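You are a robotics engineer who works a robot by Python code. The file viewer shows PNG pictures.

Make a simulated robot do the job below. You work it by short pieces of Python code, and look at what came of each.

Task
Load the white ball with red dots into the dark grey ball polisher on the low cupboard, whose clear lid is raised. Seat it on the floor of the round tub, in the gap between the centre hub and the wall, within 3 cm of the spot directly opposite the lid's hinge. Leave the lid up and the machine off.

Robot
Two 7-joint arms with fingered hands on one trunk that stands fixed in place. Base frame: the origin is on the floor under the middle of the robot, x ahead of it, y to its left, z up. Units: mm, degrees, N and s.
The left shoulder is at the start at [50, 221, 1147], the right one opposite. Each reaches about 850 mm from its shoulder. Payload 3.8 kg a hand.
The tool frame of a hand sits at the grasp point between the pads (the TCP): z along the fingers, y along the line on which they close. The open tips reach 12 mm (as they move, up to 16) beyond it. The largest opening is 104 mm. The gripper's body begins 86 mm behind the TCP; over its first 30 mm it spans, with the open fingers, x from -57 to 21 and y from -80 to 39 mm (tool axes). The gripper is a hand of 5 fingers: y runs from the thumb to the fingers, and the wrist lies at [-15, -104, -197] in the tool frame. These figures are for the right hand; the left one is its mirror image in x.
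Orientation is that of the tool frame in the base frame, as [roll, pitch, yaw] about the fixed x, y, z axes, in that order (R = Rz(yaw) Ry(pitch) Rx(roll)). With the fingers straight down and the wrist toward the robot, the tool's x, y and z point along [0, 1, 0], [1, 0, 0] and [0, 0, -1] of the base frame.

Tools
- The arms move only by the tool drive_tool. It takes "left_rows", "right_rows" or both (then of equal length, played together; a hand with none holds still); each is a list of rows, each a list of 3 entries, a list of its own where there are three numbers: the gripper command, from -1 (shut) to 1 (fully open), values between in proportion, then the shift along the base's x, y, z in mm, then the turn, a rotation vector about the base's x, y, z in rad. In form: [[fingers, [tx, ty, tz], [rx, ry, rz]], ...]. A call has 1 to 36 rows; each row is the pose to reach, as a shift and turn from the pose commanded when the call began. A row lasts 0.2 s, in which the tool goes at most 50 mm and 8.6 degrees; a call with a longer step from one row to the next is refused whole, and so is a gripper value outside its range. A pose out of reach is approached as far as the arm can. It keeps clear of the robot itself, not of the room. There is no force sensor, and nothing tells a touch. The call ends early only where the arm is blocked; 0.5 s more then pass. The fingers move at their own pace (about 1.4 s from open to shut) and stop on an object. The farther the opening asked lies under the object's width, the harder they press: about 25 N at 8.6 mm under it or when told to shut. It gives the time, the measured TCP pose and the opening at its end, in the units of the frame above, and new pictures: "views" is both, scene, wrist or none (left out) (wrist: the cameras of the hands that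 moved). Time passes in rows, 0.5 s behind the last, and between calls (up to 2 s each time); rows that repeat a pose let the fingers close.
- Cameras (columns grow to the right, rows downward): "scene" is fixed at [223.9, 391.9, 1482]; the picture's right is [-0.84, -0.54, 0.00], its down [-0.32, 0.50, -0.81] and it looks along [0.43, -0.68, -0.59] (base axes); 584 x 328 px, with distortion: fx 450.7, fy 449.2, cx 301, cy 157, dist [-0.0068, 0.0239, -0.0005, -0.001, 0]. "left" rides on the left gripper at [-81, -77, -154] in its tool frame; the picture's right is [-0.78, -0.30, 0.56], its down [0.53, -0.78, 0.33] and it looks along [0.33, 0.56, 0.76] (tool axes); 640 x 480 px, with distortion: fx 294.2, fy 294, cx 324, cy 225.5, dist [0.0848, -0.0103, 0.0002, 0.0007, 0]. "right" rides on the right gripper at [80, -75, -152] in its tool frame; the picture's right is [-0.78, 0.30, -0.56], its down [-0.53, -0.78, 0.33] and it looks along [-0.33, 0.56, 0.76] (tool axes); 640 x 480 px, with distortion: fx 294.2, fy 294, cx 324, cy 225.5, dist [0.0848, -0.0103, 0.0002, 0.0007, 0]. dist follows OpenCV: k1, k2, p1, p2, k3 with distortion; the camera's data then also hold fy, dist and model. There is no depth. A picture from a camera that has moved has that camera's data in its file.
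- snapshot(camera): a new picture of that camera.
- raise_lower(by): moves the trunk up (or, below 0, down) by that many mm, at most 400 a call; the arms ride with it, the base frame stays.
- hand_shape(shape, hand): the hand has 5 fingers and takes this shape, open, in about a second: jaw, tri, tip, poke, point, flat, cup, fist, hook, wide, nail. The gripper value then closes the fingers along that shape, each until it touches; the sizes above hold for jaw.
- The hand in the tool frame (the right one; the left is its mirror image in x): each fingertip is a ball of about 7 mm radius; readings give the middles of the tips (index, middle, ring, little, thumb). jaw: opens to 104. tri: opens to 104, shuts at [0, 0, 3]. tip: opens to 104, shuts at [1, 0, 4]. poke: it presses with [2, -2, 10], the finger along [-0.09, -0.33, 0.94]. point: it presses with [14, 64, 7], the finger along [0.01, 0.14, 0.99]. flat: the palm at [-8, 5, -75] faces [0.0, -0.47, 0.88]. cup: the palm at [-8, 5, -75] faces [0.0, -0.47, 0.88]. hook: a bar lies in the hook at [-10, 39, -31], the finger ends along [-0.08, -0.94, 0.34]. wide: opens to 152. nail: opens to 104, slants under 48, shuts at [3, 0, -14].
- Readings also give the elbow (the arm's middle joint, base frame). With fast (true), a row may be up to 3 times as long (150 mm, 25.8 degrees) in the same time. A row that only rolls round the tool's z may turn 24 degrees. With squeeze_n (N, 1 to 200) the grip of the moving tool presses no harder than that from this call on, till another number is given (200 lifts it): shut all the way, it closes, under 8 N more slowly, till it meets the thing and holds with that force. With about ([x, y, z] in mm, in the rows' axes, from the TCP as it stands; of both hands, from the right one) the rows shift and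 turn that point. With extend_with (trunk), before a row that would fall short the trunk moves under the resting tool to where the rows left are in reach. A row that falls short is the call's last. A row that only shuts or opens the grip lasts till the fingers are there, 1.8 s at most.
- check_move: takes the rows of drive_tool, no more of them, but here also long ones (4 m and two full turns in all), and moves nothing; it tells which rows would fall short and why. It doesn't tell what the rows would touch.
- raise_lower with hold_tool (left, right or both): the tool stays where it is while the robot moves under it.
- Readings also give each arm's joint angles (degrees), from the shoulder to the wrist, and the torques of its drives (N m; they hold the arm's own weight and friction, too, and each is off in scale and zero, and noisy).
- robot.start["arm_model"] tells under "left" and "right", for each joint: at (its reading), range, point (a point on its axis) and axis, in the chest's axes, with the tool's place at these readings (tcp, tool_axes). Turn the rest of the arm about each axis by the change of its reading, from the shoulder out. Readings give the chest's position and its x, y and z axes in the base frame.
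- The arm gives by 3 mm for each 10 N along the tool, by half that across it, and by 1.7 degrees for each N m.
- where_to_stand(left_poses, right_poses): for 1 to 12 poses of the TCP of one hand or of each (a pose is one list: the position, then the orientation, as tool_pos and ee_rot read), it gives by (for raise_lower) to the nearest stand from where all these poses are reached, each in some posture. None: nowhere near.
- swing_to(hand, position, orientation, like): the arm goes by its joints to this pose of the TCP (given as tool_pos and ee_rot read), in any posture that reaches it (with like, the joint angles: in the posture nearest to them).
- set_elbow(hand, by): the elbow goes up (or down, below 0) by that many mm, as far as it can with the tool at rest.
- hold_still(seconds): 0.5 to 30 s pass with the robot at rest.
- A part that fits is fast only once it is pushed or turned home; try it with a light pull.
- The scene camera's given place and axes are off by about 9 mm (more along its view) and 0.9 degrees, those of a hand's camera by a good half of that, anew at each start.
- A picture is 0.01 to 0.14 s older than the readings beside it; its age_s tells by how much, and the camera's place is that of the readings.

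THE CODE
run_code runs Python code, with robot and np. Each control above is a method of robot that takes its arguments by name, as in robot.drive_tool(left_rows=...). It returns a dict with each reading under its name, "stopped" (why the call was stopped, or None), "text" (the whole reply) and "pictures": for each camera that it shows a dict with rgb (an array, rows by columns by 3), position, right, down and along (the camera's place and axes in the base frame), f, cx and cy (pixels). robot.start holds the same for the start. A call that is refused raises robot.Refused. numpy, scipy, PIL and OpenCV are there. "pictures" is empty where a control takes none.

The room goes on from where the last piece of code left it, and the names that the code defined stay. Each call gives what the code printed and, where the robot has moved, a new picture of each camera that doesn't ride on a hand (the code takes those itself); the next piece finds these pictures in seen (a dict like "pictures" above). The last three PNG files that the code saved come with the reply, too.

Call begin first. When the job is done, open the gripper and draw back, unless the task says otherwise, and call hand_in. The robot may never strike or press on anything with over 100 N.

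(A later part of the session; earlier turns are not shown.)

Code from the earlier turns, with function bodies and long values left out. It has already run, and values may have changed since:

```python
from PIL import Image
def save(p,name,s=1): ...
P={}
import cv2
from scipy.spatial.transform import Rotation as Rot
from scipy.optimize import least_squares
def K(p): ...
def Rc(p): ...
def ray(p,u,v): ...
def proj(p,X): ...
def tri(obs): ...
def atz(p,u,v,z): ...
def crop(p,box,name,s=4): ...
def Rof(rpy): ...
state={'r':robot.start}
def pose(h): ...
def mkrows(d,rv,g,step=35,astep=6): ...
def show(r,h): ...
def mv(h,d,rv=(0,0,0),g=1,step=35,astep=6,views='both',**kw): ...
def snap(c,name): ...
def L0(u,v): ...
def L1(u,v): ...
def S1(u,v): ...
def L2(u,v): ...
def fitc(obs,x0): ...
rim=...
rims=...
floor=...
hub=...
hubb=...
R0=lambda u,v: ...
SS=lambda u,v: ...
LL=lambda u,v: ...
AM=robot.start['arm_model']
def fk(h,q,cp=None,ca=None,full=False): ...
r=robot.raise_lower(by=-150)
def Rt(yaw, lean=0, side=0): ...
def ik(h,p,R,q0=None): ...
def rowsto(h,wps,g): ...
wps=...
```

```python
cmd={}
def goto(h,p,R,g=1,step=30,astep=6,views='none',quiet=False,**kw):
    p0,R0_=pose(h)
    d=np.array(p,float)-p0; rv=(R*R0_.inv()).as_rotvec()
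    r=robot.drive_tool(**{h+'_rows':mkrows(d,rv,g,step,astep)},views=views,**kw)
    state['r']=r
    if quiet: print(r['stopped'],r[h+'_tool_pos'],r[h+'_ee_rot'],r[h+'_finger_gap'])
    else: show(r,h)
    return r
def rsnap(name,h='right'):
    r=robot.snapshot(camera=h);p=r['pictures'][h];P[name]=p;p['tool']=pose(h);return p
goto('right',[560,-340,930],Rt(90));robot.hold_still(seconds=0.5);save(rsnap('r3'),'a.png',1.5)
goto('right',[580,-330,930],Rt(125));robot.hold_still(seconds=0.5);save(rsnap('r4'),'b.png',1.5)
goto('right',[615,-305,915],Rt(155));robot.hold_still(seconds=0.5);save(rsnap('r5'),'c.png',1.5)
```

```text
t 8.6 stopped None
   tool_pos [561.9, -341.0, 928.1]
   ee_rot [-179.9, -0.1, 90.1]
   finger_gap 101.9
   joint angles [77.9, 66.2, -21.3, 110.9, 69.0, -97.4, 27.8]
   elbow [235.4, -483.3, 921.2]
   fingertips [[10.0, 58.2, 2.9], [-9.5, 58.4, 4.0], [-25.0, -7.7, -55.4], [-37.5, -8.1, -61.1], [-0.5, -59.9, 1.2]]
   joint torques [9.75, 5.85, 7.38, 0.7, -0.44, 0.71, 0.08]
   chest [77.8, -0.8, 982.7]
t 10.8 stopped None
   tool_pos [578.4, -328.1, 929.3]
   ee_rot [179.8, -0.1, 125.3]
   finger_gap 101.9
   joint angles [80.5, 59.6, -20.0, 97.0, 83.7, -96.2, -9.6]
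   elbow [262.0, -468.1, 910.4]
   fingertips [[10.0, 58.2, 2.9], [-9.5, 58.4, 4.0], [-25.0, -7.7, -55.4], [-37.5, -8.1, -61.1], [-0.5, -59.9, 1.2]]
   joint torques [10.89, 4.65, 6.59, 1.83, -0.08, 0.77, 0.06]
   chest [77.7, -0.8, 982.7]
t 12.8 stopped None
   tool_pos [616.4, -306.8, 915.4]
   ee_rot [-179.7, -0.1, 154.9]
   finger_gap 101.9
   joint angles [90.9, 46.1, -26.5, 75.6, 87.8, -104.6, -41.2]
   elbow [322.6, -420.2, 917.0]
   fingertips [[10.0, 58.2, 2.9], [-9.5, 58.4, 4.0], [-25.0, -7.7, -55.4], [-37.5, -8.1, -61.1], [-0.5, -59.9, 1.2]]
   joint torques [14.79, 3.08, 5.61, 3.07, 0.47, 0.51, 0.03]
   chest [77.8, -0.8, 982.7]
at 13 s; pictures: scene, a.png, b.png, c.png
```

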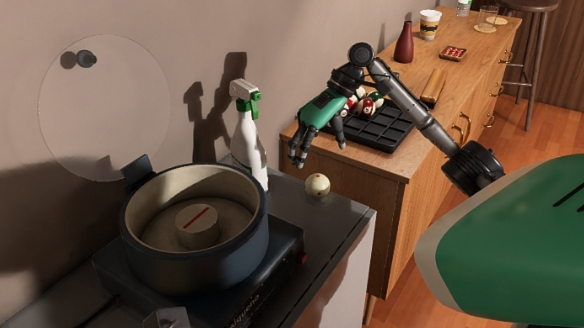

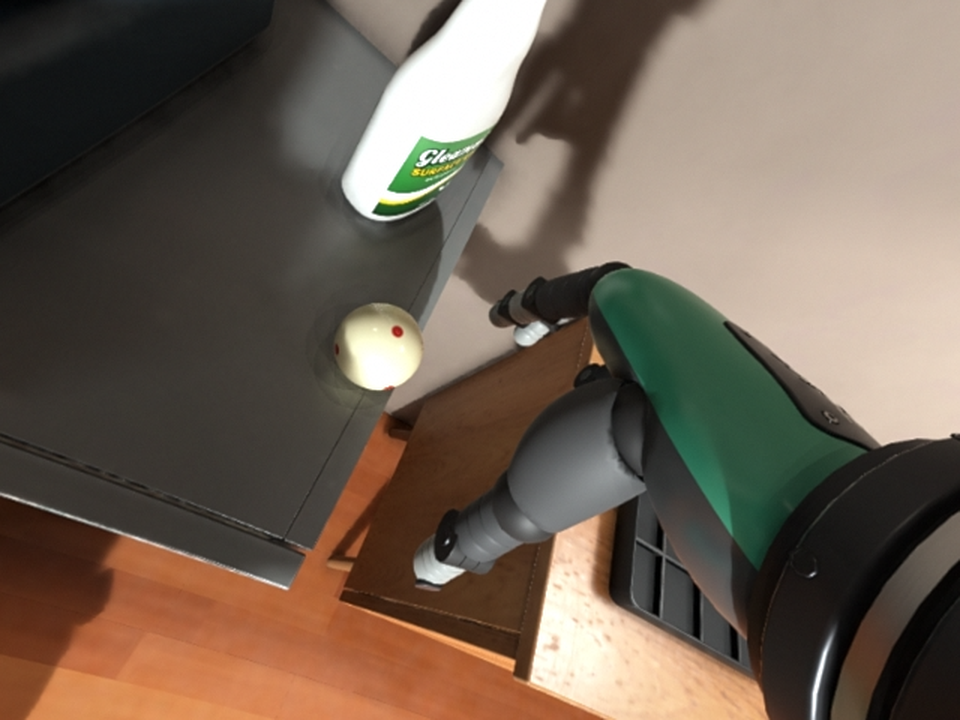

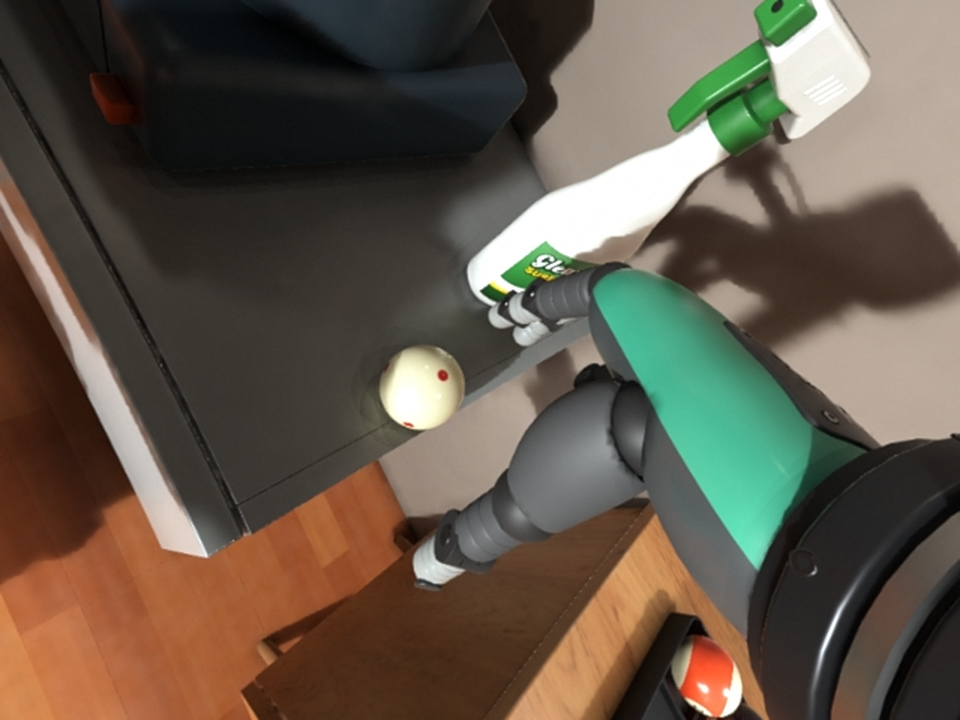

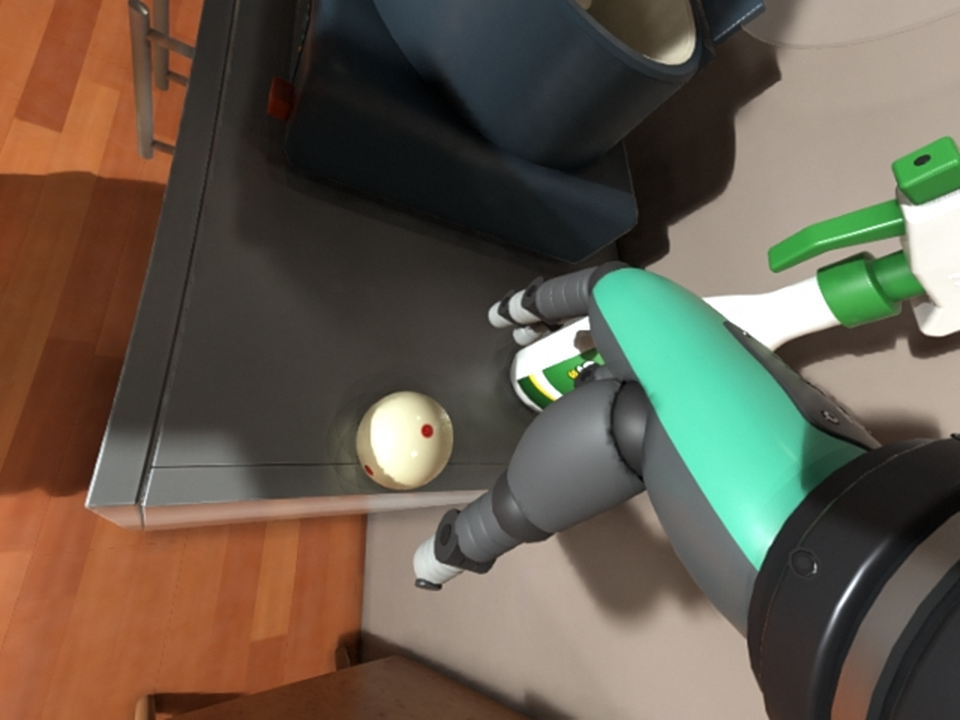

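```python
from scipy.ndimage import map_coordinates
def ballfit(p,u,v,rp):
    im=np.asarray(p['rgb']).astype(float); g=im[...,1]
    pts=[]
    for a in np.linspace(0,2*np.pi,72,endpoint=False):
        rr=np.arange(rp*0.75,rp*1.3,0.25)
        s=map_coordinates(g,[v+rr*np.sin(a),u+rr*np.cos(a)],order=1)
        d=s[:-4]-s[4:];i=np.argmax(d)
        if d[i]>12: pts.append((u+rr[i+2]*np.cos(a),v+rr[i+2]*np.sin(a)))
    D=np.array([ray(p,*q)[1] for q in pts]);d0=ray(p,u,v)[1]
    def f(x):
        d=ray(p,x[0],x[1])[1];return (np.arccos(np.clip(D@d,-1,1))-x[2])*p['f']
    s=least_squares(f,[u,v,rp/p['f']],loss='cauchy',f_scale=0.4)
    return s.x,np.median(abs(s.fun)),len(pts)
B={}
for n,(u,v,rp) in {'right0':(215,213.5,19),'right2':(250.5,167,24),'r3':(252.5,231,29),'r4':(281.5,258,28),'r5':(270,293.5,32),'scene1':(317.3,185.2,12.7)}.items():
    B[n]=ballfit(P[n],u,v,rp);print(n,B[n])
names=['right0','right2','r3','r4','r5']
X,e=tri([(P[n],*B[n][0][:2]) for n in names]);print(X,e)
for n in B: print(n,2*np.linalg.norm(X-P[n]['position'])*np.sin(B[n][0][2]))
# finger tips vs picture
p=P['r5'];tp,tR=p['tool']
im=np.ascontiguousarray(np.asarray(p['rgb']).astype(np.uint8));im=cv2.resize(im,None,fx=3,fy=3,interpolation=cv2.INTER_CUBIC)
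for t in state['r']['right_fingertips']:
    W=tp+tR.apply(t);uv=proj(p,W)[0];rad=7*294/np.dot(W-p['position'],p['along'])
    cv2.circle(im,(int(uv[0]*3+1),int(uv[1]*3+1)),int(rad*3),(255,0,0),1)
Image.fromarray(im[480:1280,640:1440]).save('a.png')
```

```text
right0 (array([2.15547732e+02, 2.13404509e+02, 5.67440049e-02]), np.float64(0.1670799984036679), 72)
right2 (array([2.50711735e+02, 1.67429895e+02, 7.55507705e-02]), np.float64(0.2818138472811459), 72)
r3 (array([2.52887448e+02, 2.30371579e+02, 9.43736561e-02]), np.float64(0.26226488711723617), 72)
r4 (array([2.81481247e+02, 2.57318732e+02, 9.28425538e-02]), np.float64(0.2320850371618518), 72)
r5 (array([2.70278813e+02, 2.92361012e+02, 1.02042480e-01]), np.float64(0.22850020034487986), 72)
scene1 (array([3.17052269e+02, 1.85212290e+02, 2.80093842e-02]), np.float64(0.17305273163698448), 70)
[ 613.11397838 -303.62841652  840.44453635] [1.7, 5.2, 1.0, 2.0, 3.5]
right0 54.080864557224004
right2 52.996248967800184
r3 51.981122402478775
r4 52.007799919016996
r5 51.49868246758663
scene1 57.30824003829555
at 13 s; pictures: a.png
```

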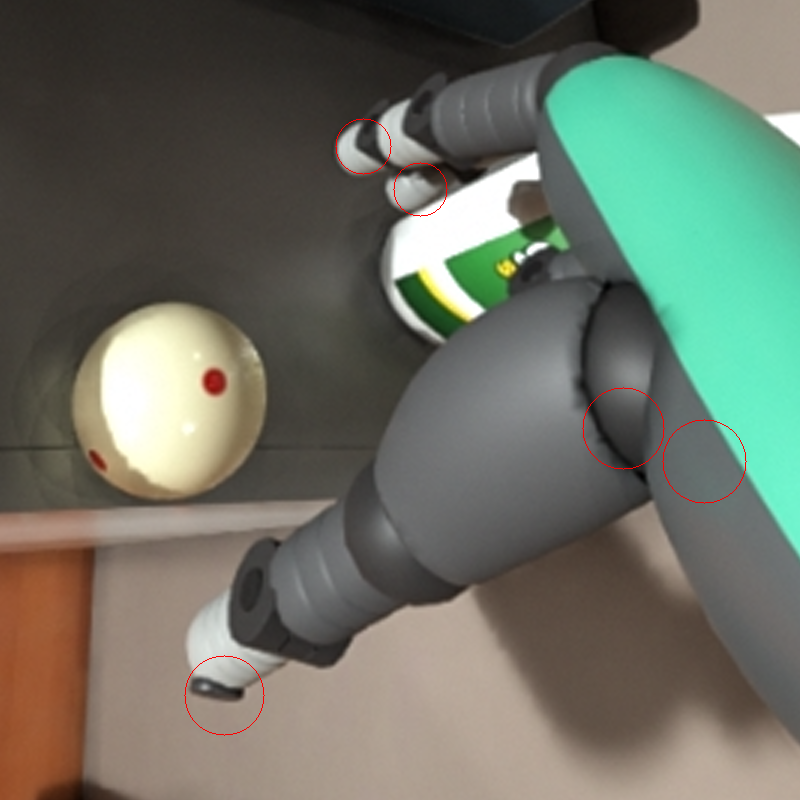

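```python
def corr(p,x):
    # x: translation (cam axes, mm), rotvec (cam axes, deg)
    M=Rc(p);u,_,vt=np.linalg.svd(M);M=u@vt
    q=dict(p);q['position']=np.array(p['position'])+M@x[:3];M2=M@Rot.from_rotvec(np.radians(x[3:6])).as_matrix()
    q['right'],q['down'],q['along']=M2.T;return q
feat={'corner':{'right0':(277,438),'right2':(321,401),'r3':(306,551),'r4':(247,533),'r5':(142,505)},
 'dot':{'right0':(332,311),'right2':(390,234.5),'r3':(397.5,331.5),'r4':(442.5,376),'r5':(427,431)},
 'nozzle':{'right0':(394,46),'r4':(777,6),'r5':(922,160)},
 'trig':{'r4':(673,125),'r5':(773,262)}}
feat.pop('trig')
def run(Dfix=None,usetips=True):
    def f(x):
        cx=x[:6];X=x[6:9];D=x[9];res=list(cx[:3]/3.5)+list(cx[3:]/0.4)
        if Dfix: res.append((D-Dfix)/0.1)
        for n in names:
            q=corr(P[n],cx);res+=list((proj(q,X)[0]-B[n][0][:2])/0.8)
            res.append((np.arcsin(D/2/np.linalg.norm(X-q['position']))+x[10]/294-B[n][0][2])*294/0.15)
        res.append(x[10]/0.3)
        for i,(k,o) in enumerate(feat.items()):
            for n,(u,v) in o.items():
                res+=list((proj(corr(P[n],cx),x[11+3*i:14+3*i])[0]-((np.array([u,v])+.5)/1.5-.5))/1.2)
        if usetips:
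            p=P['r5'];tp,tR=p['tool'];q=corr(p,cx)
            res+=list((proj(q,tp+tR.apply([10,58.2,2.9]))[0]-np.array([640+360,480+148])/3)/2.5)
        return np.array(res)
    x0=np.r_[np.zeros(6),620,-304,820,57,0,500,-335,785,620,-304,850,727,-237,1048]
    s=least_squares(f,x0);cov=np.linalg.inv(s.jac.T@s.jac)
    print(s.x.round(1),'\n sd',np.sqrt(np.diag(cov)).round(1)[:11],'cost',s.cost);print(s.fun.round(1));return s.x
x1=run();x2=run(57.2)
```

```text
[-3.3000e+00  1.9000e+00 -1.2400e+01  1.0000e-01  3.0000e-01 -3.0000e-01
  6.1650e+02 -3.0260e+02  8.2690e+02  5.6400e+01  1.0000e-01  4.9930e+02
 -3.3010e+02  7.9380e+02  6.1610e+02 -3.0290e+02  8.5510e+02  7.1640e+02
 -2.3160e+02  1.0554e+03] 
 sd [1.5 1.3 2.  0.2 0.2 0.3 1.4 0.8 3.5 0.9 0.2] cost 18.04326697154156
[-0.9  0.5 -3.5  0.3  0.7 -0.7  0.6  0.  -0.2 -0.  -1.  -0.   0.2  0.3
 -0.  -1.7  0.1 -0.1  0.8  0.5  0.2  0.2  0.4  0.2 -0.2 -0.2  1.  -0.4
 -1.5  0.3  0.5 -0.1  0.3 -0.1  0.3 -0.9  0.1  0.4 -1.2 -0.2  0.4  0.5
 -0.6  0.5 -1.8 -0.3  1.5  0.5  1.4 -0.7]
[-3.4000e+00  1.8000e+00 -1.2700e+01  1.0000e-01  3.0000e-01 -3.0000e-01
  6.1720e+02 -3.0270e+02  8.2520e+02  5.7200e+01 -1.0000e-01  4.9900e+02
 -3.3020e+02  7.9310e+02  6.1630e+02 -3.0300e+02  8.5450e+02  7.1620e+02
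 -2.3170e+02  1.0556e+03] 
 sd [1.5 1.3 1.9 0.2 0.2 0.3 1.  0.8 2.7 0.1 0.2] cost 18.35967192288329
[-1.   0.5 -3.6  0.2  0.7 -0.7 -0.1  0.6 -0.1 -0.3 -0.2 -0.8  0.1  0.1
  0.1  0.1 -1.8  0.1 -0.   0.9  0.7  0.3 -0.3  0.5  0.2 -0.2 -0.1  1.
 -0.5 -1.6  0.3  0.5 -0.2  0.3 -0.2  0.3 -0.8  0.1  0.4 -1.2 -0.2  0.4
  0.5 -0.5  0.4 -1.7 -0.2  1.4  0.4  1.4 -0.8]
at 13 s; pictures: none, as the robot has not moved
```

```python
goto('right',[560,-280,1000],Rt(155),quiet=True)
goto('right',[545,-170,1050],Rt(150),quiet=True);robot.hold_still(seconds=0.5);save(rsnap('r6'),'a.png',1.5)
goto('right',[570,-60,1050],Rt(150),quiet=True);robot.hold_still(seconds=0.5);save(rsnap('r7'),'b.png',1.5)
goto('right',[612,13,1040],Rt(175));robot.hold_still(seconds=0.5);save(rsnap('r8'),'c.png',1.5)
```

```text
None [561.5, -277.5, 999.4] [180.0, 0.0, 154.8] 101.9
None [542.7, -172.4, 1050.8] [-180.0, 0.0, 150.0] 101.9
None [570.0, -59.5, 1050.5] [-179.9, 0.0, 150.0] 101.9
t 20.3 stopped None
   tool_pos [612.0, 13.3, 1039.8]
   ee_rot [179.6, 0.1, 174.9]
   finger_gap 101.9
   joint angles [121.9, 8.5, -50.3, 51.7, 96.1, -98.8, -34.2]
   elbow [398.1, -242.6, 1041.0]
   fingertips [[10.0, 58.2, 2.9], [-9.5, 58.4, 4.0], [-25.0, -7.7, -55.4], [-37.5, -8.1, -61.1], [-0.5, -59.9, 1.2]]
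   joint torques [17.19, 1.44, 5.81, 2.18, 0.36, 0.5, 0.06]
   chest [77.4, 0.2, 985.6]
at 21 s; pictures: scene, a.png, b.png, c.png
```

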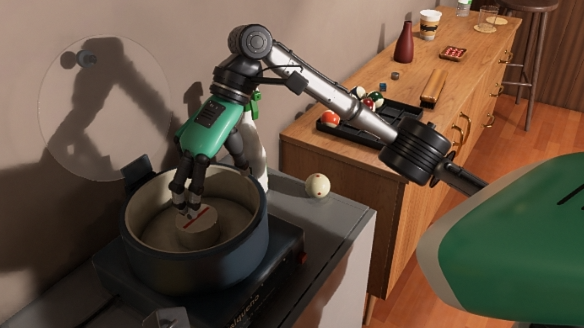

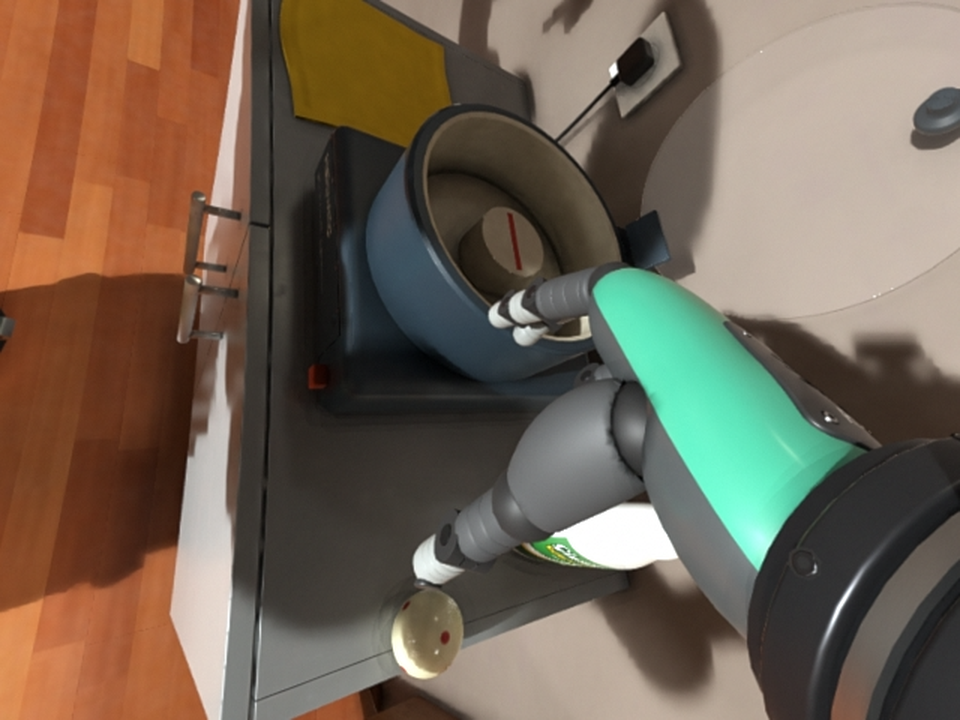

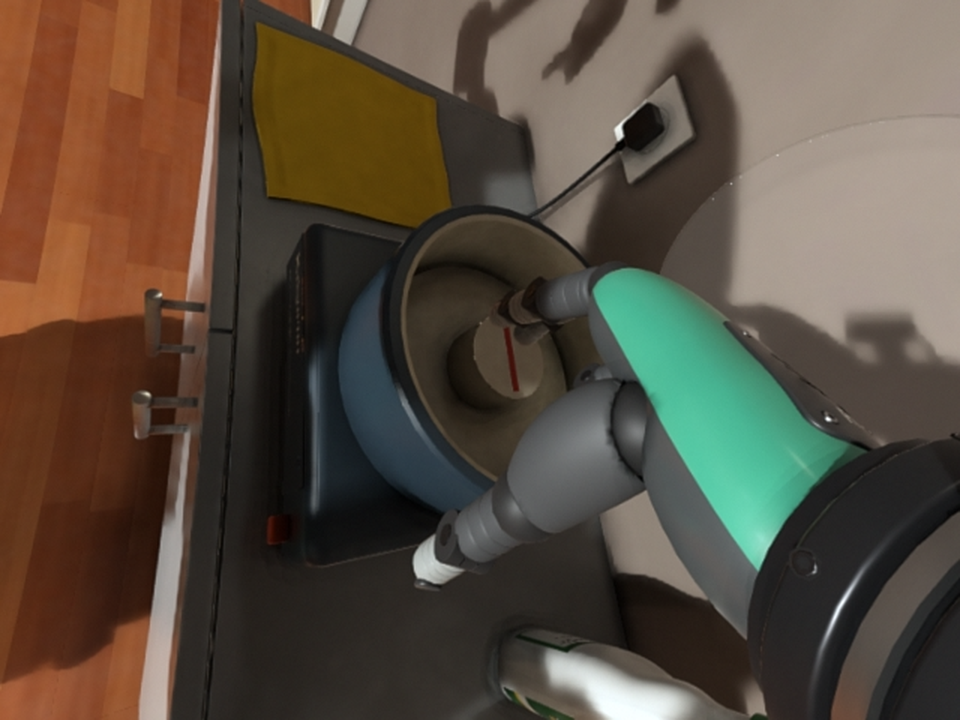

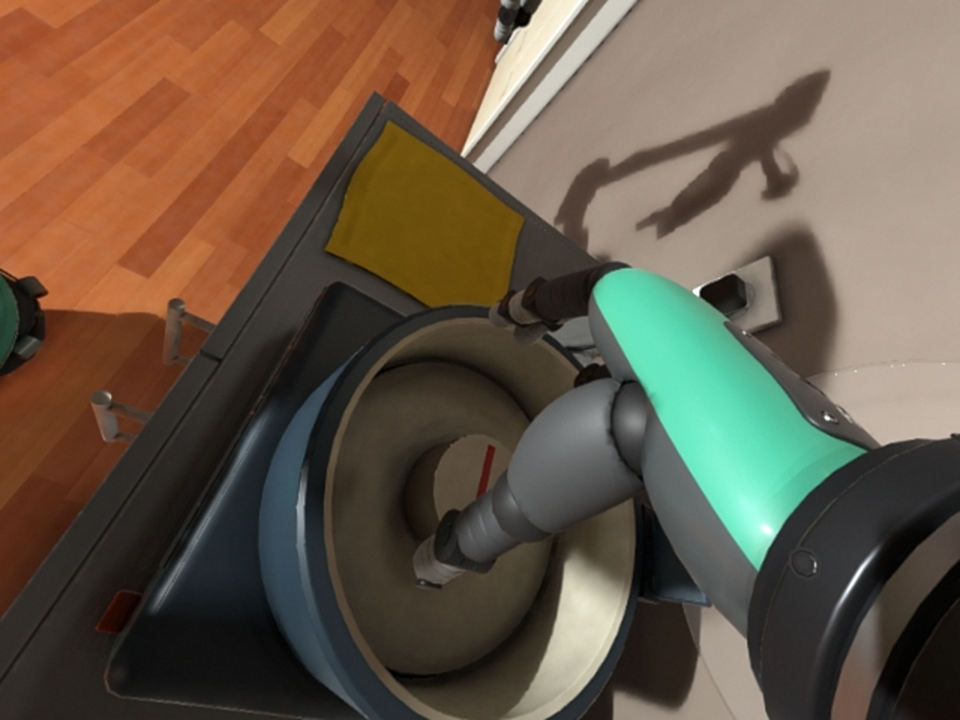

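```python
np.set_printoptions(suppress=True,linewidth=150)
B['r6']=ballfit(P['r6'],285,422.5,26)
print(B['r6'])
def px(u,v): return (np.array([u,v])+.5)/1.5-.5
F={k:{n:px(*uv) for n,uv in o.items()} for k,o in feat.items()}
F['dot']['r6']=px(445,637)
F['stripeL']={'r6':px(510,212),'r7':px(507,328),'r8':px(491.5,446),'left0':np.array(L0(365,542)[1:]),'left1':np.array(L1(340,551)[1:]),'left2':np.array(L2(678,212)[1:]),'scene1':np.array(S1(421,439)[1:])}
F['stripeR']={'r6':px(519,270),'r7':px(515.5,391),'left0':np.array(L0(540,431)[1:]),'left1':np.array(L1(499,454)[1:]),'scene1':np.array(S1(543,339)[1:])}
F['hingeL']={'r6':px(657,210),'left0':np.array(L0(150,212)[1:]),'left1':np.array(L1(120,187)[1:])}
F['hingeR']={'r6':px(671,258),'r8':px(710,605),'left0':np.array(L0(274,99)[1:]),'left1':np.array(L1(243,84)[1:])}
F['clothA']={'r6':px(294,114),'r7':px(267,196),'r8':px(326,249),'left0':px(621,580),'left1':px(543,618),'left2':px(820,403)}
F['clothB']={'r7':px(256,22),'r8':px(387,121),'left0':px(439,670),'left1':px(396,692),'left2':px(618,505)}
F['clothC']={'r6':px(444,46),'r7':px(437,97),'r8':px(525,218),'left2':px(538,350)}
F['nozzle']['scene1']=np.array([517,192])/2-.25
F['ball']={n:B[n][0][:2] for n in B}
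def cam(n): return 0 if n[0]=='r' else 1 if n[0]=='l' else 2
keys=list(F)
X0=[tri([(P[n],*uv) for n,uv in F[k].items()])[0] for k in keys]
def fall(x):
    C=x[:18].reshape(3,6);res=[]
    for i,s in enumerate([1,1,1.8]):
        res+=list(C[i,:3]/np.array([3,3,8])/s)+list(C[i,3:]/0.35/s)
    Q={n:corr(P[n],C[cam(n)]) for k in keys for n in F[k]}
    for i,k in enumerate(keys):
        X=x[20+3*i:23+3*i]
        for n,uv in F[k].items():
            res+=list((proj(Q[n],X)[0]-uv)/(0.8 if k=='ball' else 1.0))
            if k=='ball' and n not in('scene1','r6'): res.append((np.arcsin(x[18]/2/np.linalg.norm(X-Q[n]['position']))+x[19]/294-B[n][0][2])*294/0.15)
    res.append(x[19]/0.3)
    tp,tR=P['r5']['tool']
    res+=list((proj(Q['r5'],tp+tR.apply([10,58.2,2.9]))[0]-np.array([640+360,480+148])/3)/2.5)
    return np.array(res)
s=least_squares(fall,np.r_[np.zeros(18),57,0,np.ravel(X0)],loss='soft_l1',f_scale=2)
CC=s.x[:18].reshape(3,6);print(CC.round(2),s.x[18:20],np.sqrt(np.mean(s.fun**2)))
sd=np.sqrt(np.diag(np.linalg.inv(s.jac.T@s.jac)))
W={}
for i,k in enumerate(keys): W[k]=s.x[20+3*i:23+3*i];print(k,W[k].round(1),sd[20+3*i:23+3*i].round(1))
def cp(n): return corr(P[n],CC[cam(n)])
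def fix(obs):
    out=[]
    for p,u,v in obs:
        n=[k for k in P if P[k] is p][0];out.append((cp(n),u,v))
    return out
for nm,o,x0 in [('rim',rim+rims,[680,0,950,120]),('floor',floor,[680,0,900,100]),('hub',hub,[680,0,940,40]),('hubb',hubb,[680,0,900,40])]:
    print(nm,fitc(fix(o),x0)[0])
```

```text
(array([284.90300548, 420.57126059,   0.06484247]), np.float64(0.15799633869828478), 56)
[[ -1.96  -0.02 -16.67  -0.14   0.42  -0.1 ]
 [  2.09  -1.49 -10.69   0.29  -0.05  -0.1 ]
 [  0.41  -4.06  13.18   0.23   0.32   0.25]] [57.19281953 -0.0188393 ] 0.7797158660325724
corner [ 498.1 -330.1  797.1] [0.6 0.7 3.7]
dot [ 617.2 -303.1  856.4] [1.5 0.7 3.2]
nozzle [ 715.2 -232.7 1060.2] [1.7 1.1 2.4]
stripeL [673.5  35.6 952.8] [1.3 1.  2.8]
stripeR [673.  -23.3 952.5] [1.6 1.  3. ]
hingeL [ 802.9   32.5 1019. ] [2.9 1.4 3.2]
hingeR [ 806.8  -20.1 1017.9] [2.8 1.1 3.1]
clothA [520.3 205.9 809.5] [1.1 1.5 3.1]
clothB [511.3 421.4 807.5] [1.4 2.7 3.7]
clothC [729.6 429.1 811.9] [2.6 3.2 4. ]
ball [ 616.9 -302.9  828.9] [1.2 0.7 2.9]
rim [673.5   6.4 983.3 108.4]
floor [673.7   7.  915.9 100.2]
hub [673.6   6.2 953.3  35.7]
hubb [673.6   5.2 909.7  34.4]
at 21 s; pictures: none, as the robot has not moved
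```

```python
TC=np.array([673.5,6.3])
def overlay(p,name,box=None,s=3,pts=(),circ=True):
    im=np.ascontiguousarray(np.asarray(p['rgb']).astype(np.uint8));im=(255*(im/255.)**0.7).astype(np.uint8)
    im=cv2.resize(im,None,fx=s,fy=s,interpolation=cv2.INTER_CUBIC)
    a=np.linspace(0,2*np.pi,90)
    if circ:
      for r_,z,c in [(103,983,(255,0,0)),(103,910,(0,255,255)),(35.5,953,(0,255,0)),(35.5,910,(255,255,0))]:
        for uv in proj(p,np.c_[TC[0]+r_*np.cos(a),TC[1]+r_*np.sin(a),0*a+z]):
            cv2.circle(im,(int((uv[0]+.5)*s),int((uv[1]+.5)*s)),1,c,-1)
    for X_,r_ in pts:
        d=np.array(X_)-p['position'];n=np.linalg.norm(d);d/=n;e1=np.cross(d,[0,0,1]);e1/=np.linalg.norm(e1);e2=np.cross(d,e1)
        al=np.arcsin(r_/n)
        for uv in proj(p,p['position']+n*(np.cos(al)*d+np.sin(al)*(np.outer(np.cos(a[::2]),e1)+np.outer(np.sin(a[::2]),e2)))):
            cv2.circle(im,(int((uv[0]+.5)*s),int((uv[1]+.5)*s)),1,(255,0,255),-1)
    I=Image.fromarray(im)
    if box: I=I.crop([b*s for b in box])
    I.save(name)
overlay(cp('r8'),'a.png',(150,180,480,480))
overlay(cp('r7'),'b.png',(200,110,440,360),4)
goto('right',[560,-150,1050],Rt(150),quiet=True)
goto('right',[570,-290,990],Rt(150),quiet=True)
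goto('right',[617,-303,900],Rt(150),quiet=True)
robot.hold_still(seconds=0.5);rsnap('r9')
tp,tR=pose('right')
overlay(cp('r9'),'c.png',(200,150,480,430),3,[(W['ball'],28.6)]+[(tp+tR.apply(t),7) for t in np.array(state['r']['right_fingertips'])[[0,1,4]]],circ=False)
```

```text
None [560.7, -150.4, 1049.3] [-180.0, 0.0, 150.2] 101.9
None [569.3, -287.5, 992.4] [179.9, 0.0, 150.2] 101.9
None [617.0, -303.9, 900.1] [-179.9, 0.1, 149.7] 101.9
at 27 s; pictures: scene, a.png, b.png, c.png
```

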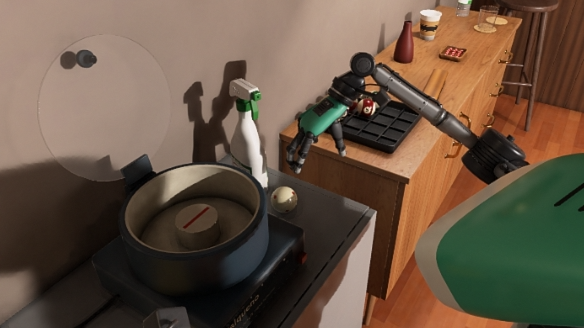

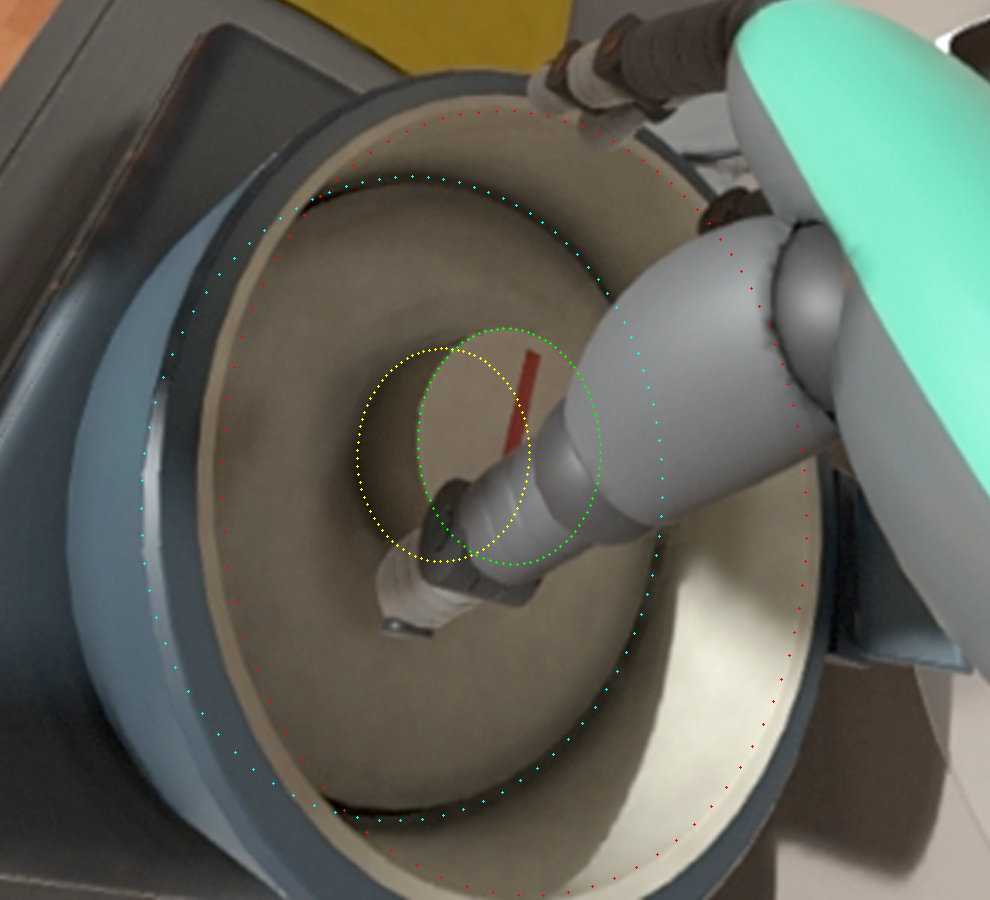

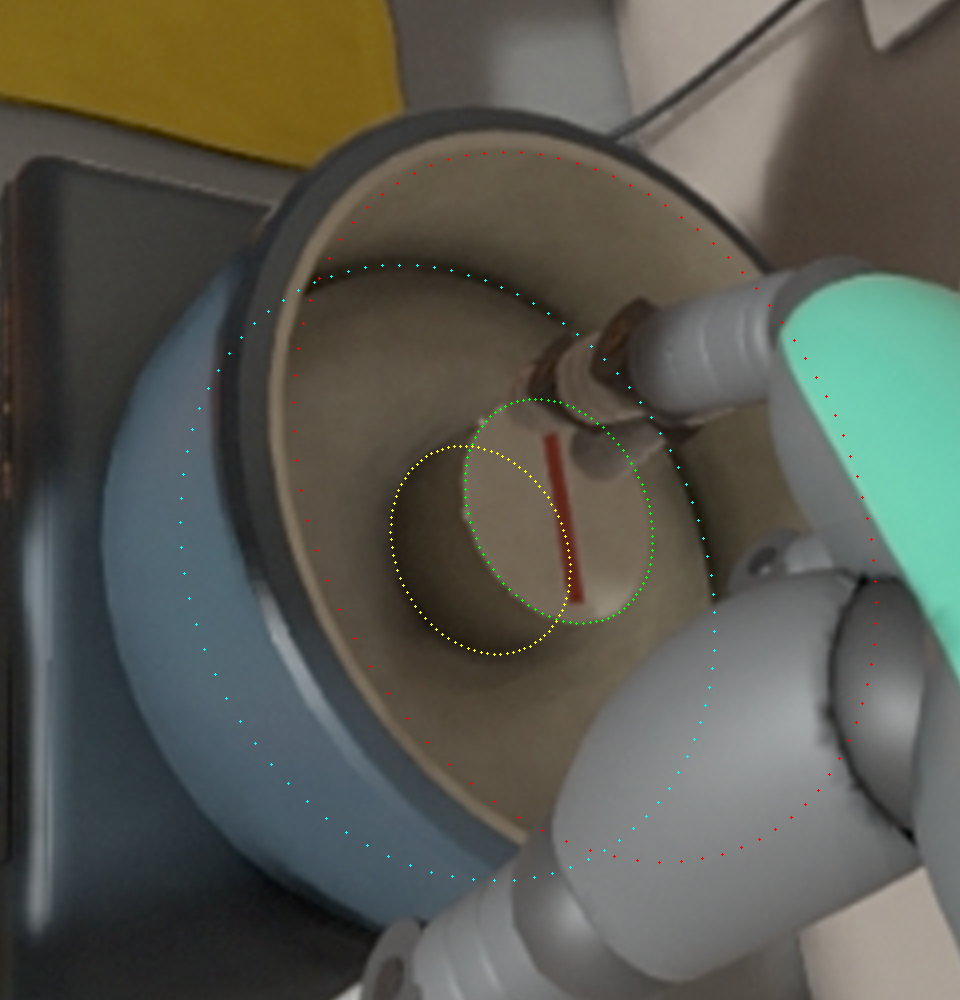

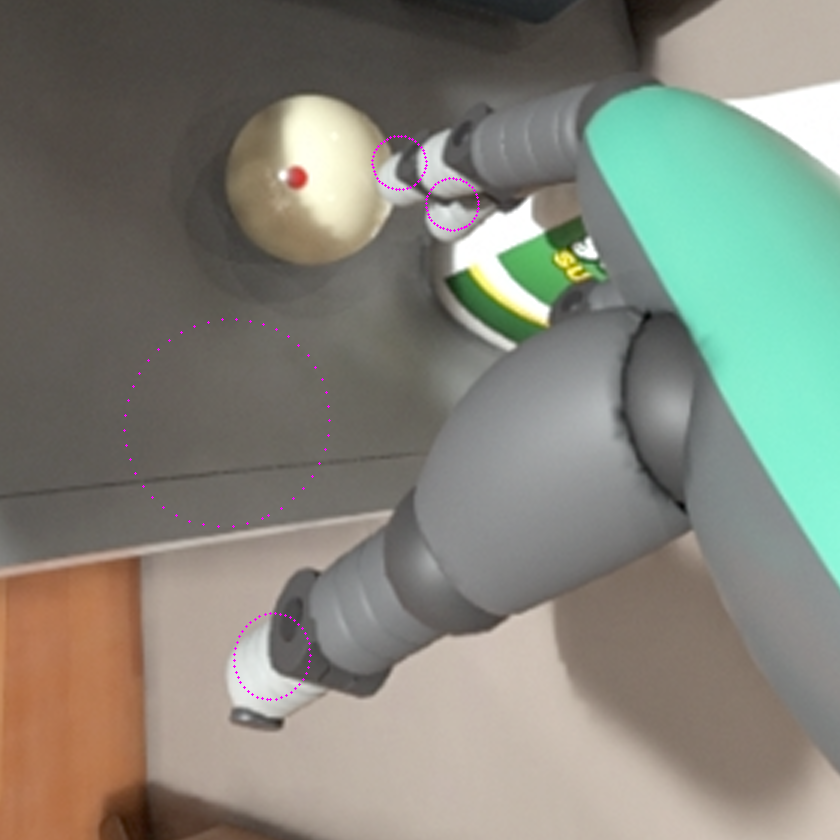

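```python
def locate(n,u,v,rp):
    q=cp(n);b,e,k=ballfit(q,u,v,rp);o,d=ray(q,b[0],b[1])
    return o+d*28.6/np.sin(b[2]),atz(q,b[0],b[1],828.6),b,e
print(locate('r9',200+311/3,150+180/3,28))
robot.hold_still(seconds=1.0);rsnap('r10')
print(locate('r10',200+311/3,150+180/3,28))
snap('scene','scene2');print(locate('scene2',284,199.5,13))
save(P['r10'],'a.png',1.5);save(P['scene2'],'b.png',2)
```

```text
(array([ 655.41027461, -223.91534261,  827.74837742]), array([ 654.8498465 , -224.31691609,  828.6       ]), array([303.37763623, 209.66207663,   0.09458167]), np.float64(0.19011211974690345))
(array([ 655.31112059, -223.93225554,  827.82837305]), array([ 654.80328573, -224.29631945,  828.6       ]), array([303.43781084, 209.56351539,   0.09464322]), np.float64(0.16915752857654867))
(array([ 656.0077942 , -224.5846288 ,  827.96958573]), array([ 655.59487317, -223.99715651,  828.6       ]), array([283.53226709, 199.18737461,   0.02905425]), np.float64(0.16838732400172798))
at 28 s; pictures: scene, a.png, b.png
```

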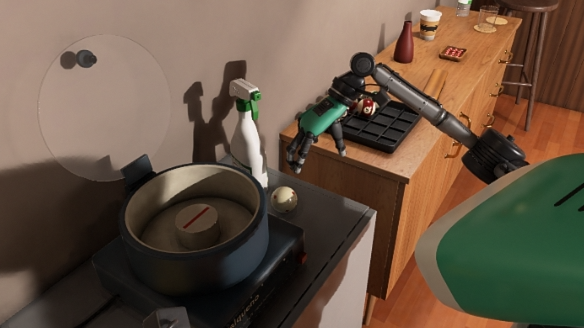

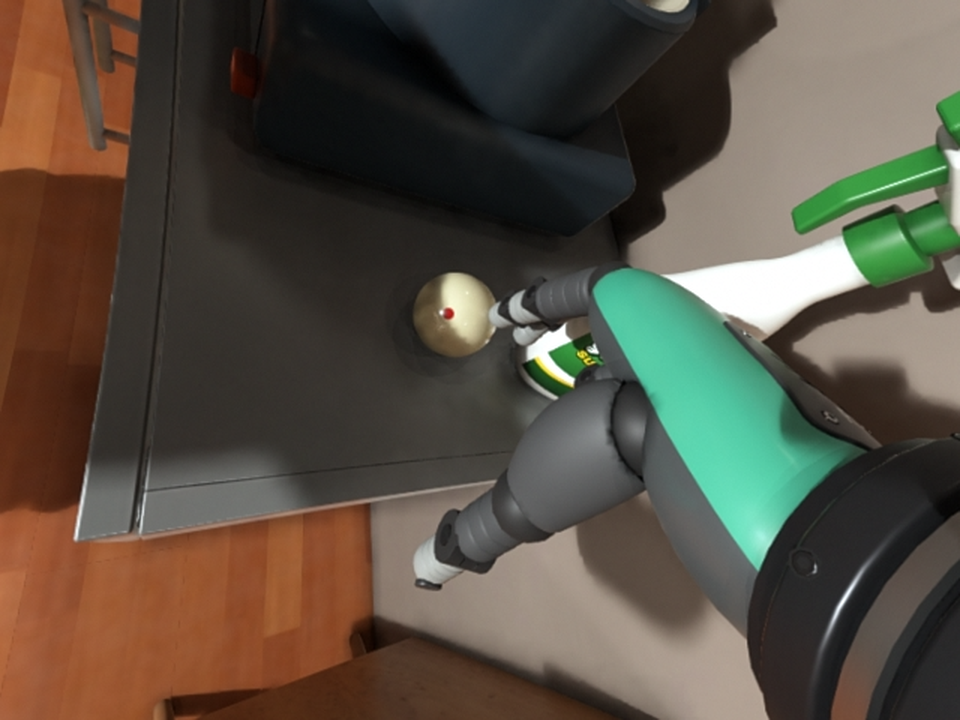

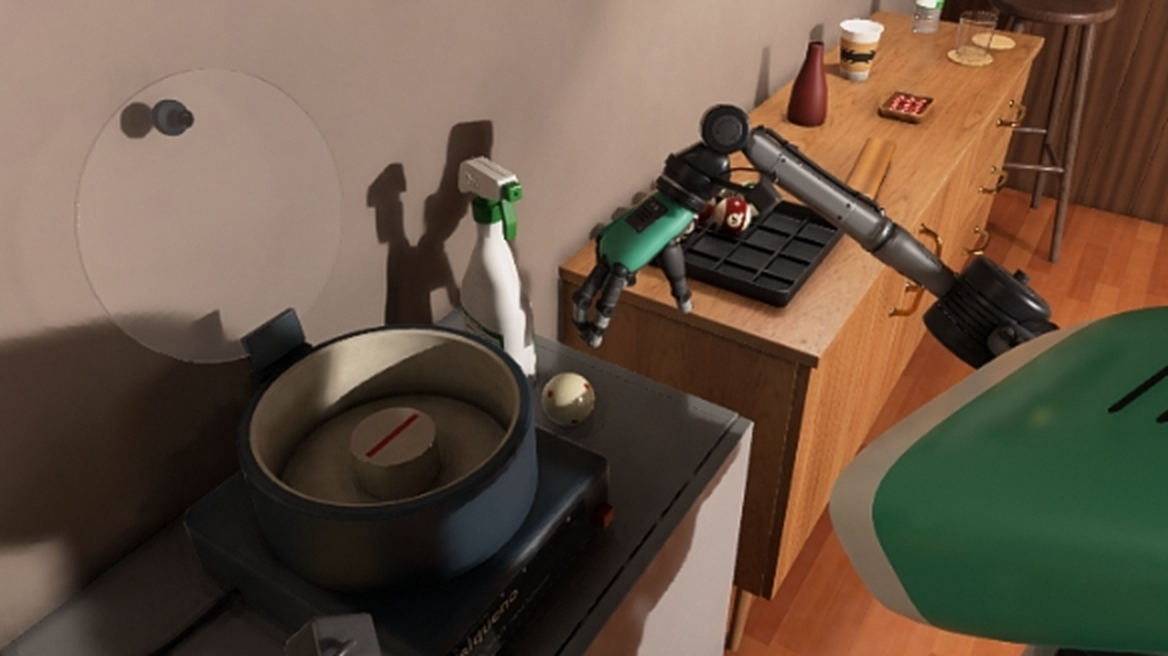

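```python
def o_(n,u,v): return (cp(n),*px(u,v))
for q in [(258,150),(400,190),(570,235)]: print('base bottom',atz(*o_('r10',*q),800).round(0))
for q in [(160,168),(300,162),(470,152)]: print('base bottom',atz(*o_('r4',*q),800).round(0))
ob=[o_('r3',*q) for q in [(342,183),(350,205),(372,219),(395,221),(415,211)]]+[o_('r4',*q) for q in [(468,270),(472,292),(488,305)]]+[o_('r5',*q) for q in [(510,372),(517,395),(537,411)]]+[o_('r7',*q) for q in [(501,650),(501,685),(512,634)]]
pts=np.array([atz(*o,803) for o in ob]);print(pts.round(0))
print('trigger tip',tri([o_('r4',673,122),o_('r5',773,260),o_('r10',797,218)]))
print('collar',tri([o_('r4',738,124),o_('r5',848,290),o_('r10',872,248),o_('right0',410,88)]))
print('tub outer bottom',[atz(*o_('r6',*q),870).round(0) for q in [(367,240),(410,345),(490,381)]])
print('base corner top',tri([o_('r6',339,126),o_('r7',312,225),o_('r8',333,284)]))
```

```text
base bottom [ 540. -113.  800.]
base bottom [ 637. -110.  800.]
base bottom [ 825. -106.  800.]
base bottom [ 544. -109.  800.]
base bottom [ 632. -109.  800.]
base bottom [ 813. -110.  800.]
[[ 736. -221.  803.]
 [ 722. -235.  803.]
 [ 724. -254.  803.]
 [ 737. -269.  803.]
 [ 760. -279.  803.]
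 [ 731. -228.  803.]
 [ 723. -248.  803.]
 [ 733. -265.  803.]
 [ 721. -241.  803.]
 [ 727. -260.  803.]
 [ 746. -272.  803.]
 [ 730. -232.  803.]
 [ 726. -257.  803.]
 [ 745. -224.  803.]]
trigger tip (array([ 724.76920486, -241.17884631, 1004.5897785 ]), [0.9, 0.2, 0.9])
collar (array([ 756.26951596, -255.15680153, 1017.61510815]), [4.1, 0.7, 2.5, 4.3])
tub outer bottom [array([565.,  29., 870.]), array([599., -72., 870.]), array([ 684., -104.,  870.])]
base corner top (array([537.43055785, 126.70211886, 892.68031775]), [0.8, 1.5, 1.5])
at 28 s; pictures: none, as the robot has not moved
```

```python
BALL=np.array([655.3,-224.1,828.3])
Rg=Rt(170,-15)
print(ik('right',BALL,Rg),ik('right',BALL+[0,0,80],Rg))
goto('right',[630,-245,915],Rg,quiet=True)
def grip(g,n=6,**kw):
    r=robot.drive_tool(right_rows=[[g,[0,0,0],[0,0,0]]]*n,views='none',**kw);state['r']=r
    print(r['stopped'],r['right_tool_pos'],r['right_finger_gap'],r['right_fingertips']);return r
G=lambda gap: gap/52-1
grip(G(55),3);rsnap('r11');snap('scene','scene3')
grip(G(70),3);rsnap('r12');snap('scene','scene4')
grip(G(90),3)
goto('right',BALL+[-8,0,60],Rg,g=G(90),step=15);robot.hold_still(seconds=0.5);rsnap('r13');snap('scene','scene5')
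tp,tR=pose('right')
overlay(cp('r13'),'a.png',(160,100,560,430),2,[(BALL,28.6)]+[(tp+tR.apply(t),7) for t in np.array(state['r']['right_fingertips'])[[0,1,4]]],circ=False)
crop(P['scene5'],(200,60,400,240),'b.png',5)
save(P['r12'],'c.png',1.5)
```

```text
(array([ 87.,  50., -46.,  84.,  96., -78., -58.]), np.float64(0.0)) (array([ 98.,  47., -45.,  80.,  97., -87., -55.]), np.float64(0.0))
None [630.4, -246.0, 914.7] [177.7, 14.9, 169.9] 101.9
None [630.3, -246.4, 914.6] 54.3 [[9.5, 33.9, 4.5], [-9.1, 33.8, 3.4], [-25.0, -7.7, -55.4], [-36.4, -7.5, -61.3], [0.0, -34.6, 2.8]]
None [630.3, -246.3, 914.5] 70.3 [[9.5, 41.9, 3.7], [-8.8, 42.0, 3.6], [-25.0, -7.7, -55.4], [-36.4, -7.5, -61.3], [-0.5, -43.3, 3.3]]
None [630.3, -246.4, 914.6] 89.9 [[8.1, 52.3, 4.3], [-9.2, 51.7, 4.2], [-25.0, -7.7, -55.4], [-36.4, -7.5, -61.3], [0.5, -52.8, 3.5]]
t 34.9 stopped None
   tool_pos [648.1, -223.7, 887.5]
   ee_rot [177.3, 14.4, 169.7]
   finger_gap 89.9
   joint angles [94.2, 48.9, -45.1, 83.1, 97.1, -84.3, -54.5]
   elbow [319.6, -428.9, 925.1]
   fingertips [[8.1, 52.3, 4.3], [-9.2, 51.7, 4.2], [-25.0, -7.7, -55.4], [-36.4, -7.5, -61.3], [0.5, -52.8, 3.5]]
   joint torques [15.14, 2.92, 7.6, 2.04, 0.31, 0.7, 0.07]
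   chest [78.3, 0.9, 982.3]
at 35 s; pictures: scene, a.png, b.png, c.png
```

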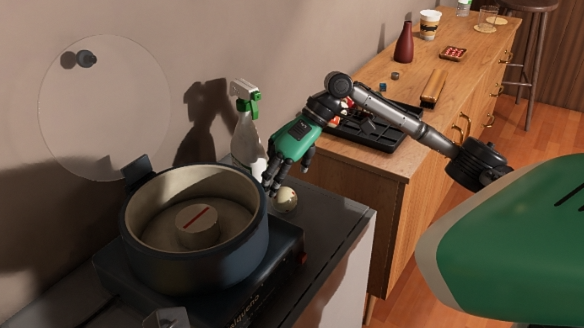

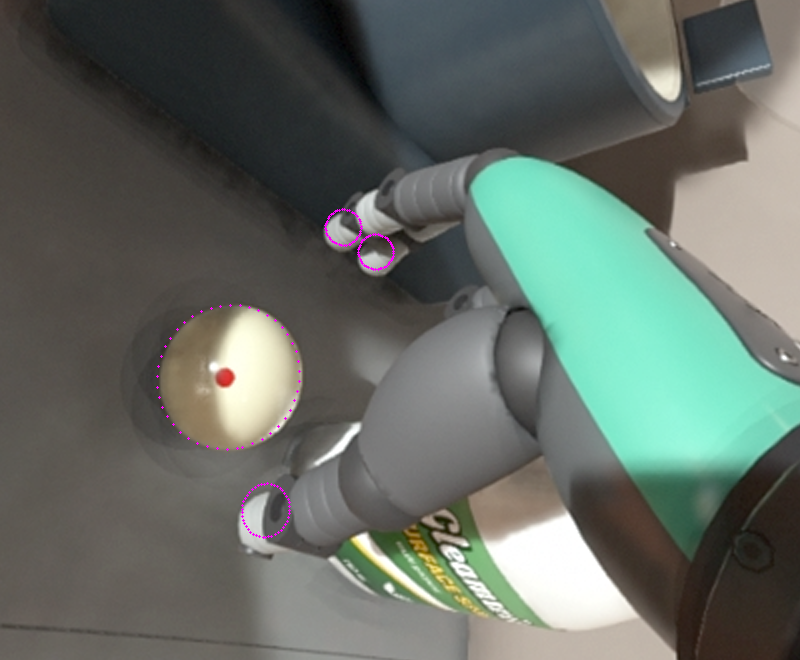

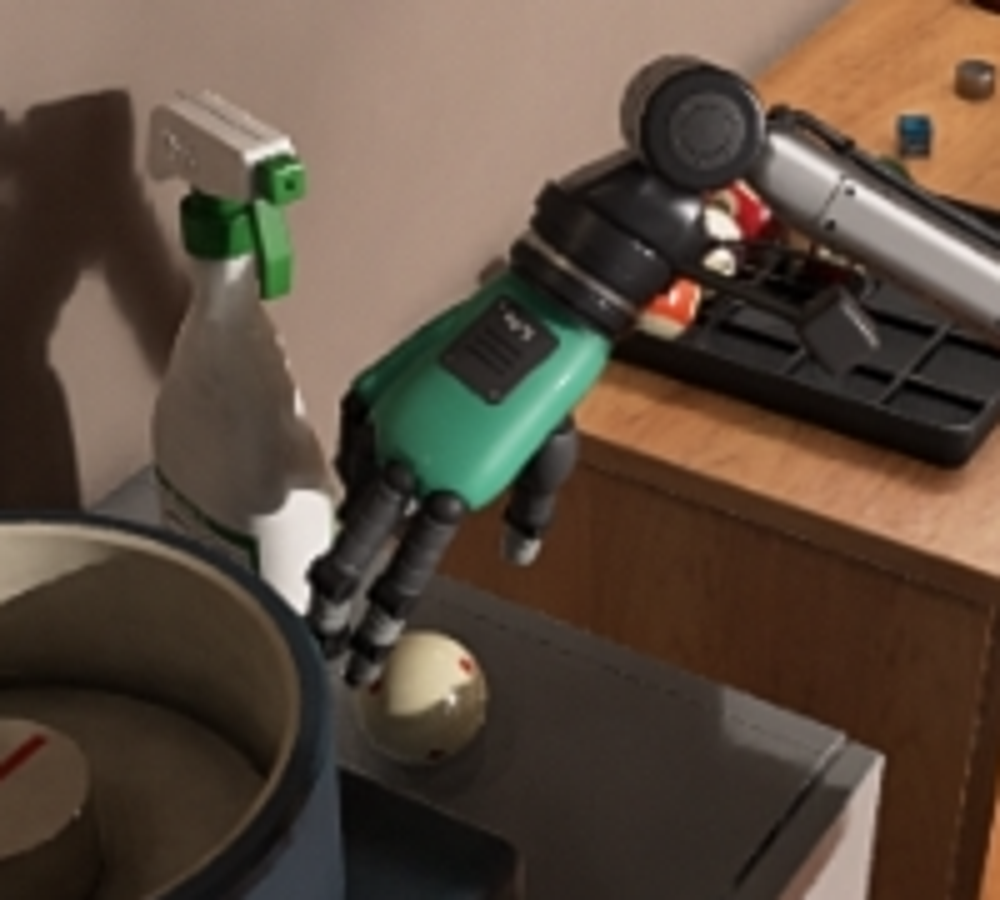

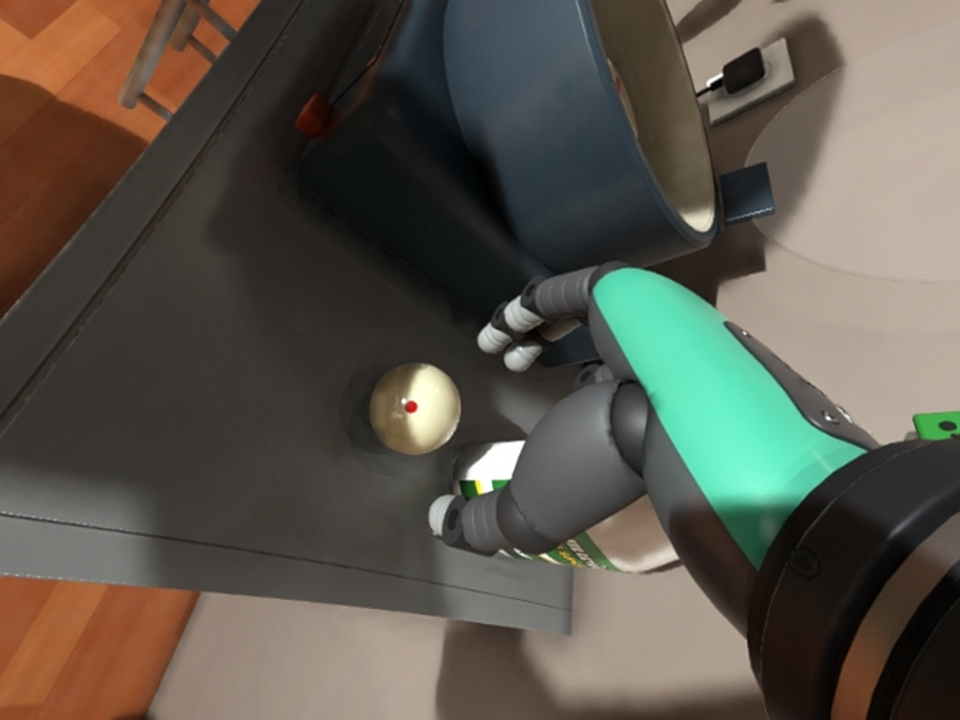

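```python
tgt=BALL-Rg.apply([0,0,1.5])
goto('right',tgt,Rg,g=G(90),step=10,quiet=True);robot.hold_still(seconds=0.5);rsnap('r14');snap('scene','scene6')
tp,tR=pose('right')
uv=proj(cp('r14'),BALL)[0];L=locate('r14',uv[0],uv[1],44);print(L)
print('ball in tool',tR.inv().apply(L[0]-tp),tR.inv().apply(BALL-tp))
overlay(cp('r14'),'a.png',(160,100,560,430),2,[(BALL,28.6)]+[(tp+tR.apply(t),7) for t in np.array(state['r']['right_fingertips'])[[0,1,4]]],circ=False)
crop(P['scene6'],(200,60,400,240),'b.png',5)
```

```text
None [654.6, -225.6, 829.3] [177.3, 15.1, 169.6] 89.9
(array([ 655.92089248, -223.83718191,  828.47399075]), array([ 655.78579952, -223.90418399,  828.6       ]), array([324.83974021, 274.80605927,   0.1387276 ]), np.float64(0.25422212000948063))
ball in tool [-0.73192031  1.92050965  1.1447756 ] [-0.14279399  1.54933647  1.14854969]
at 38 s; pictures: scene, a.png, b.png
```

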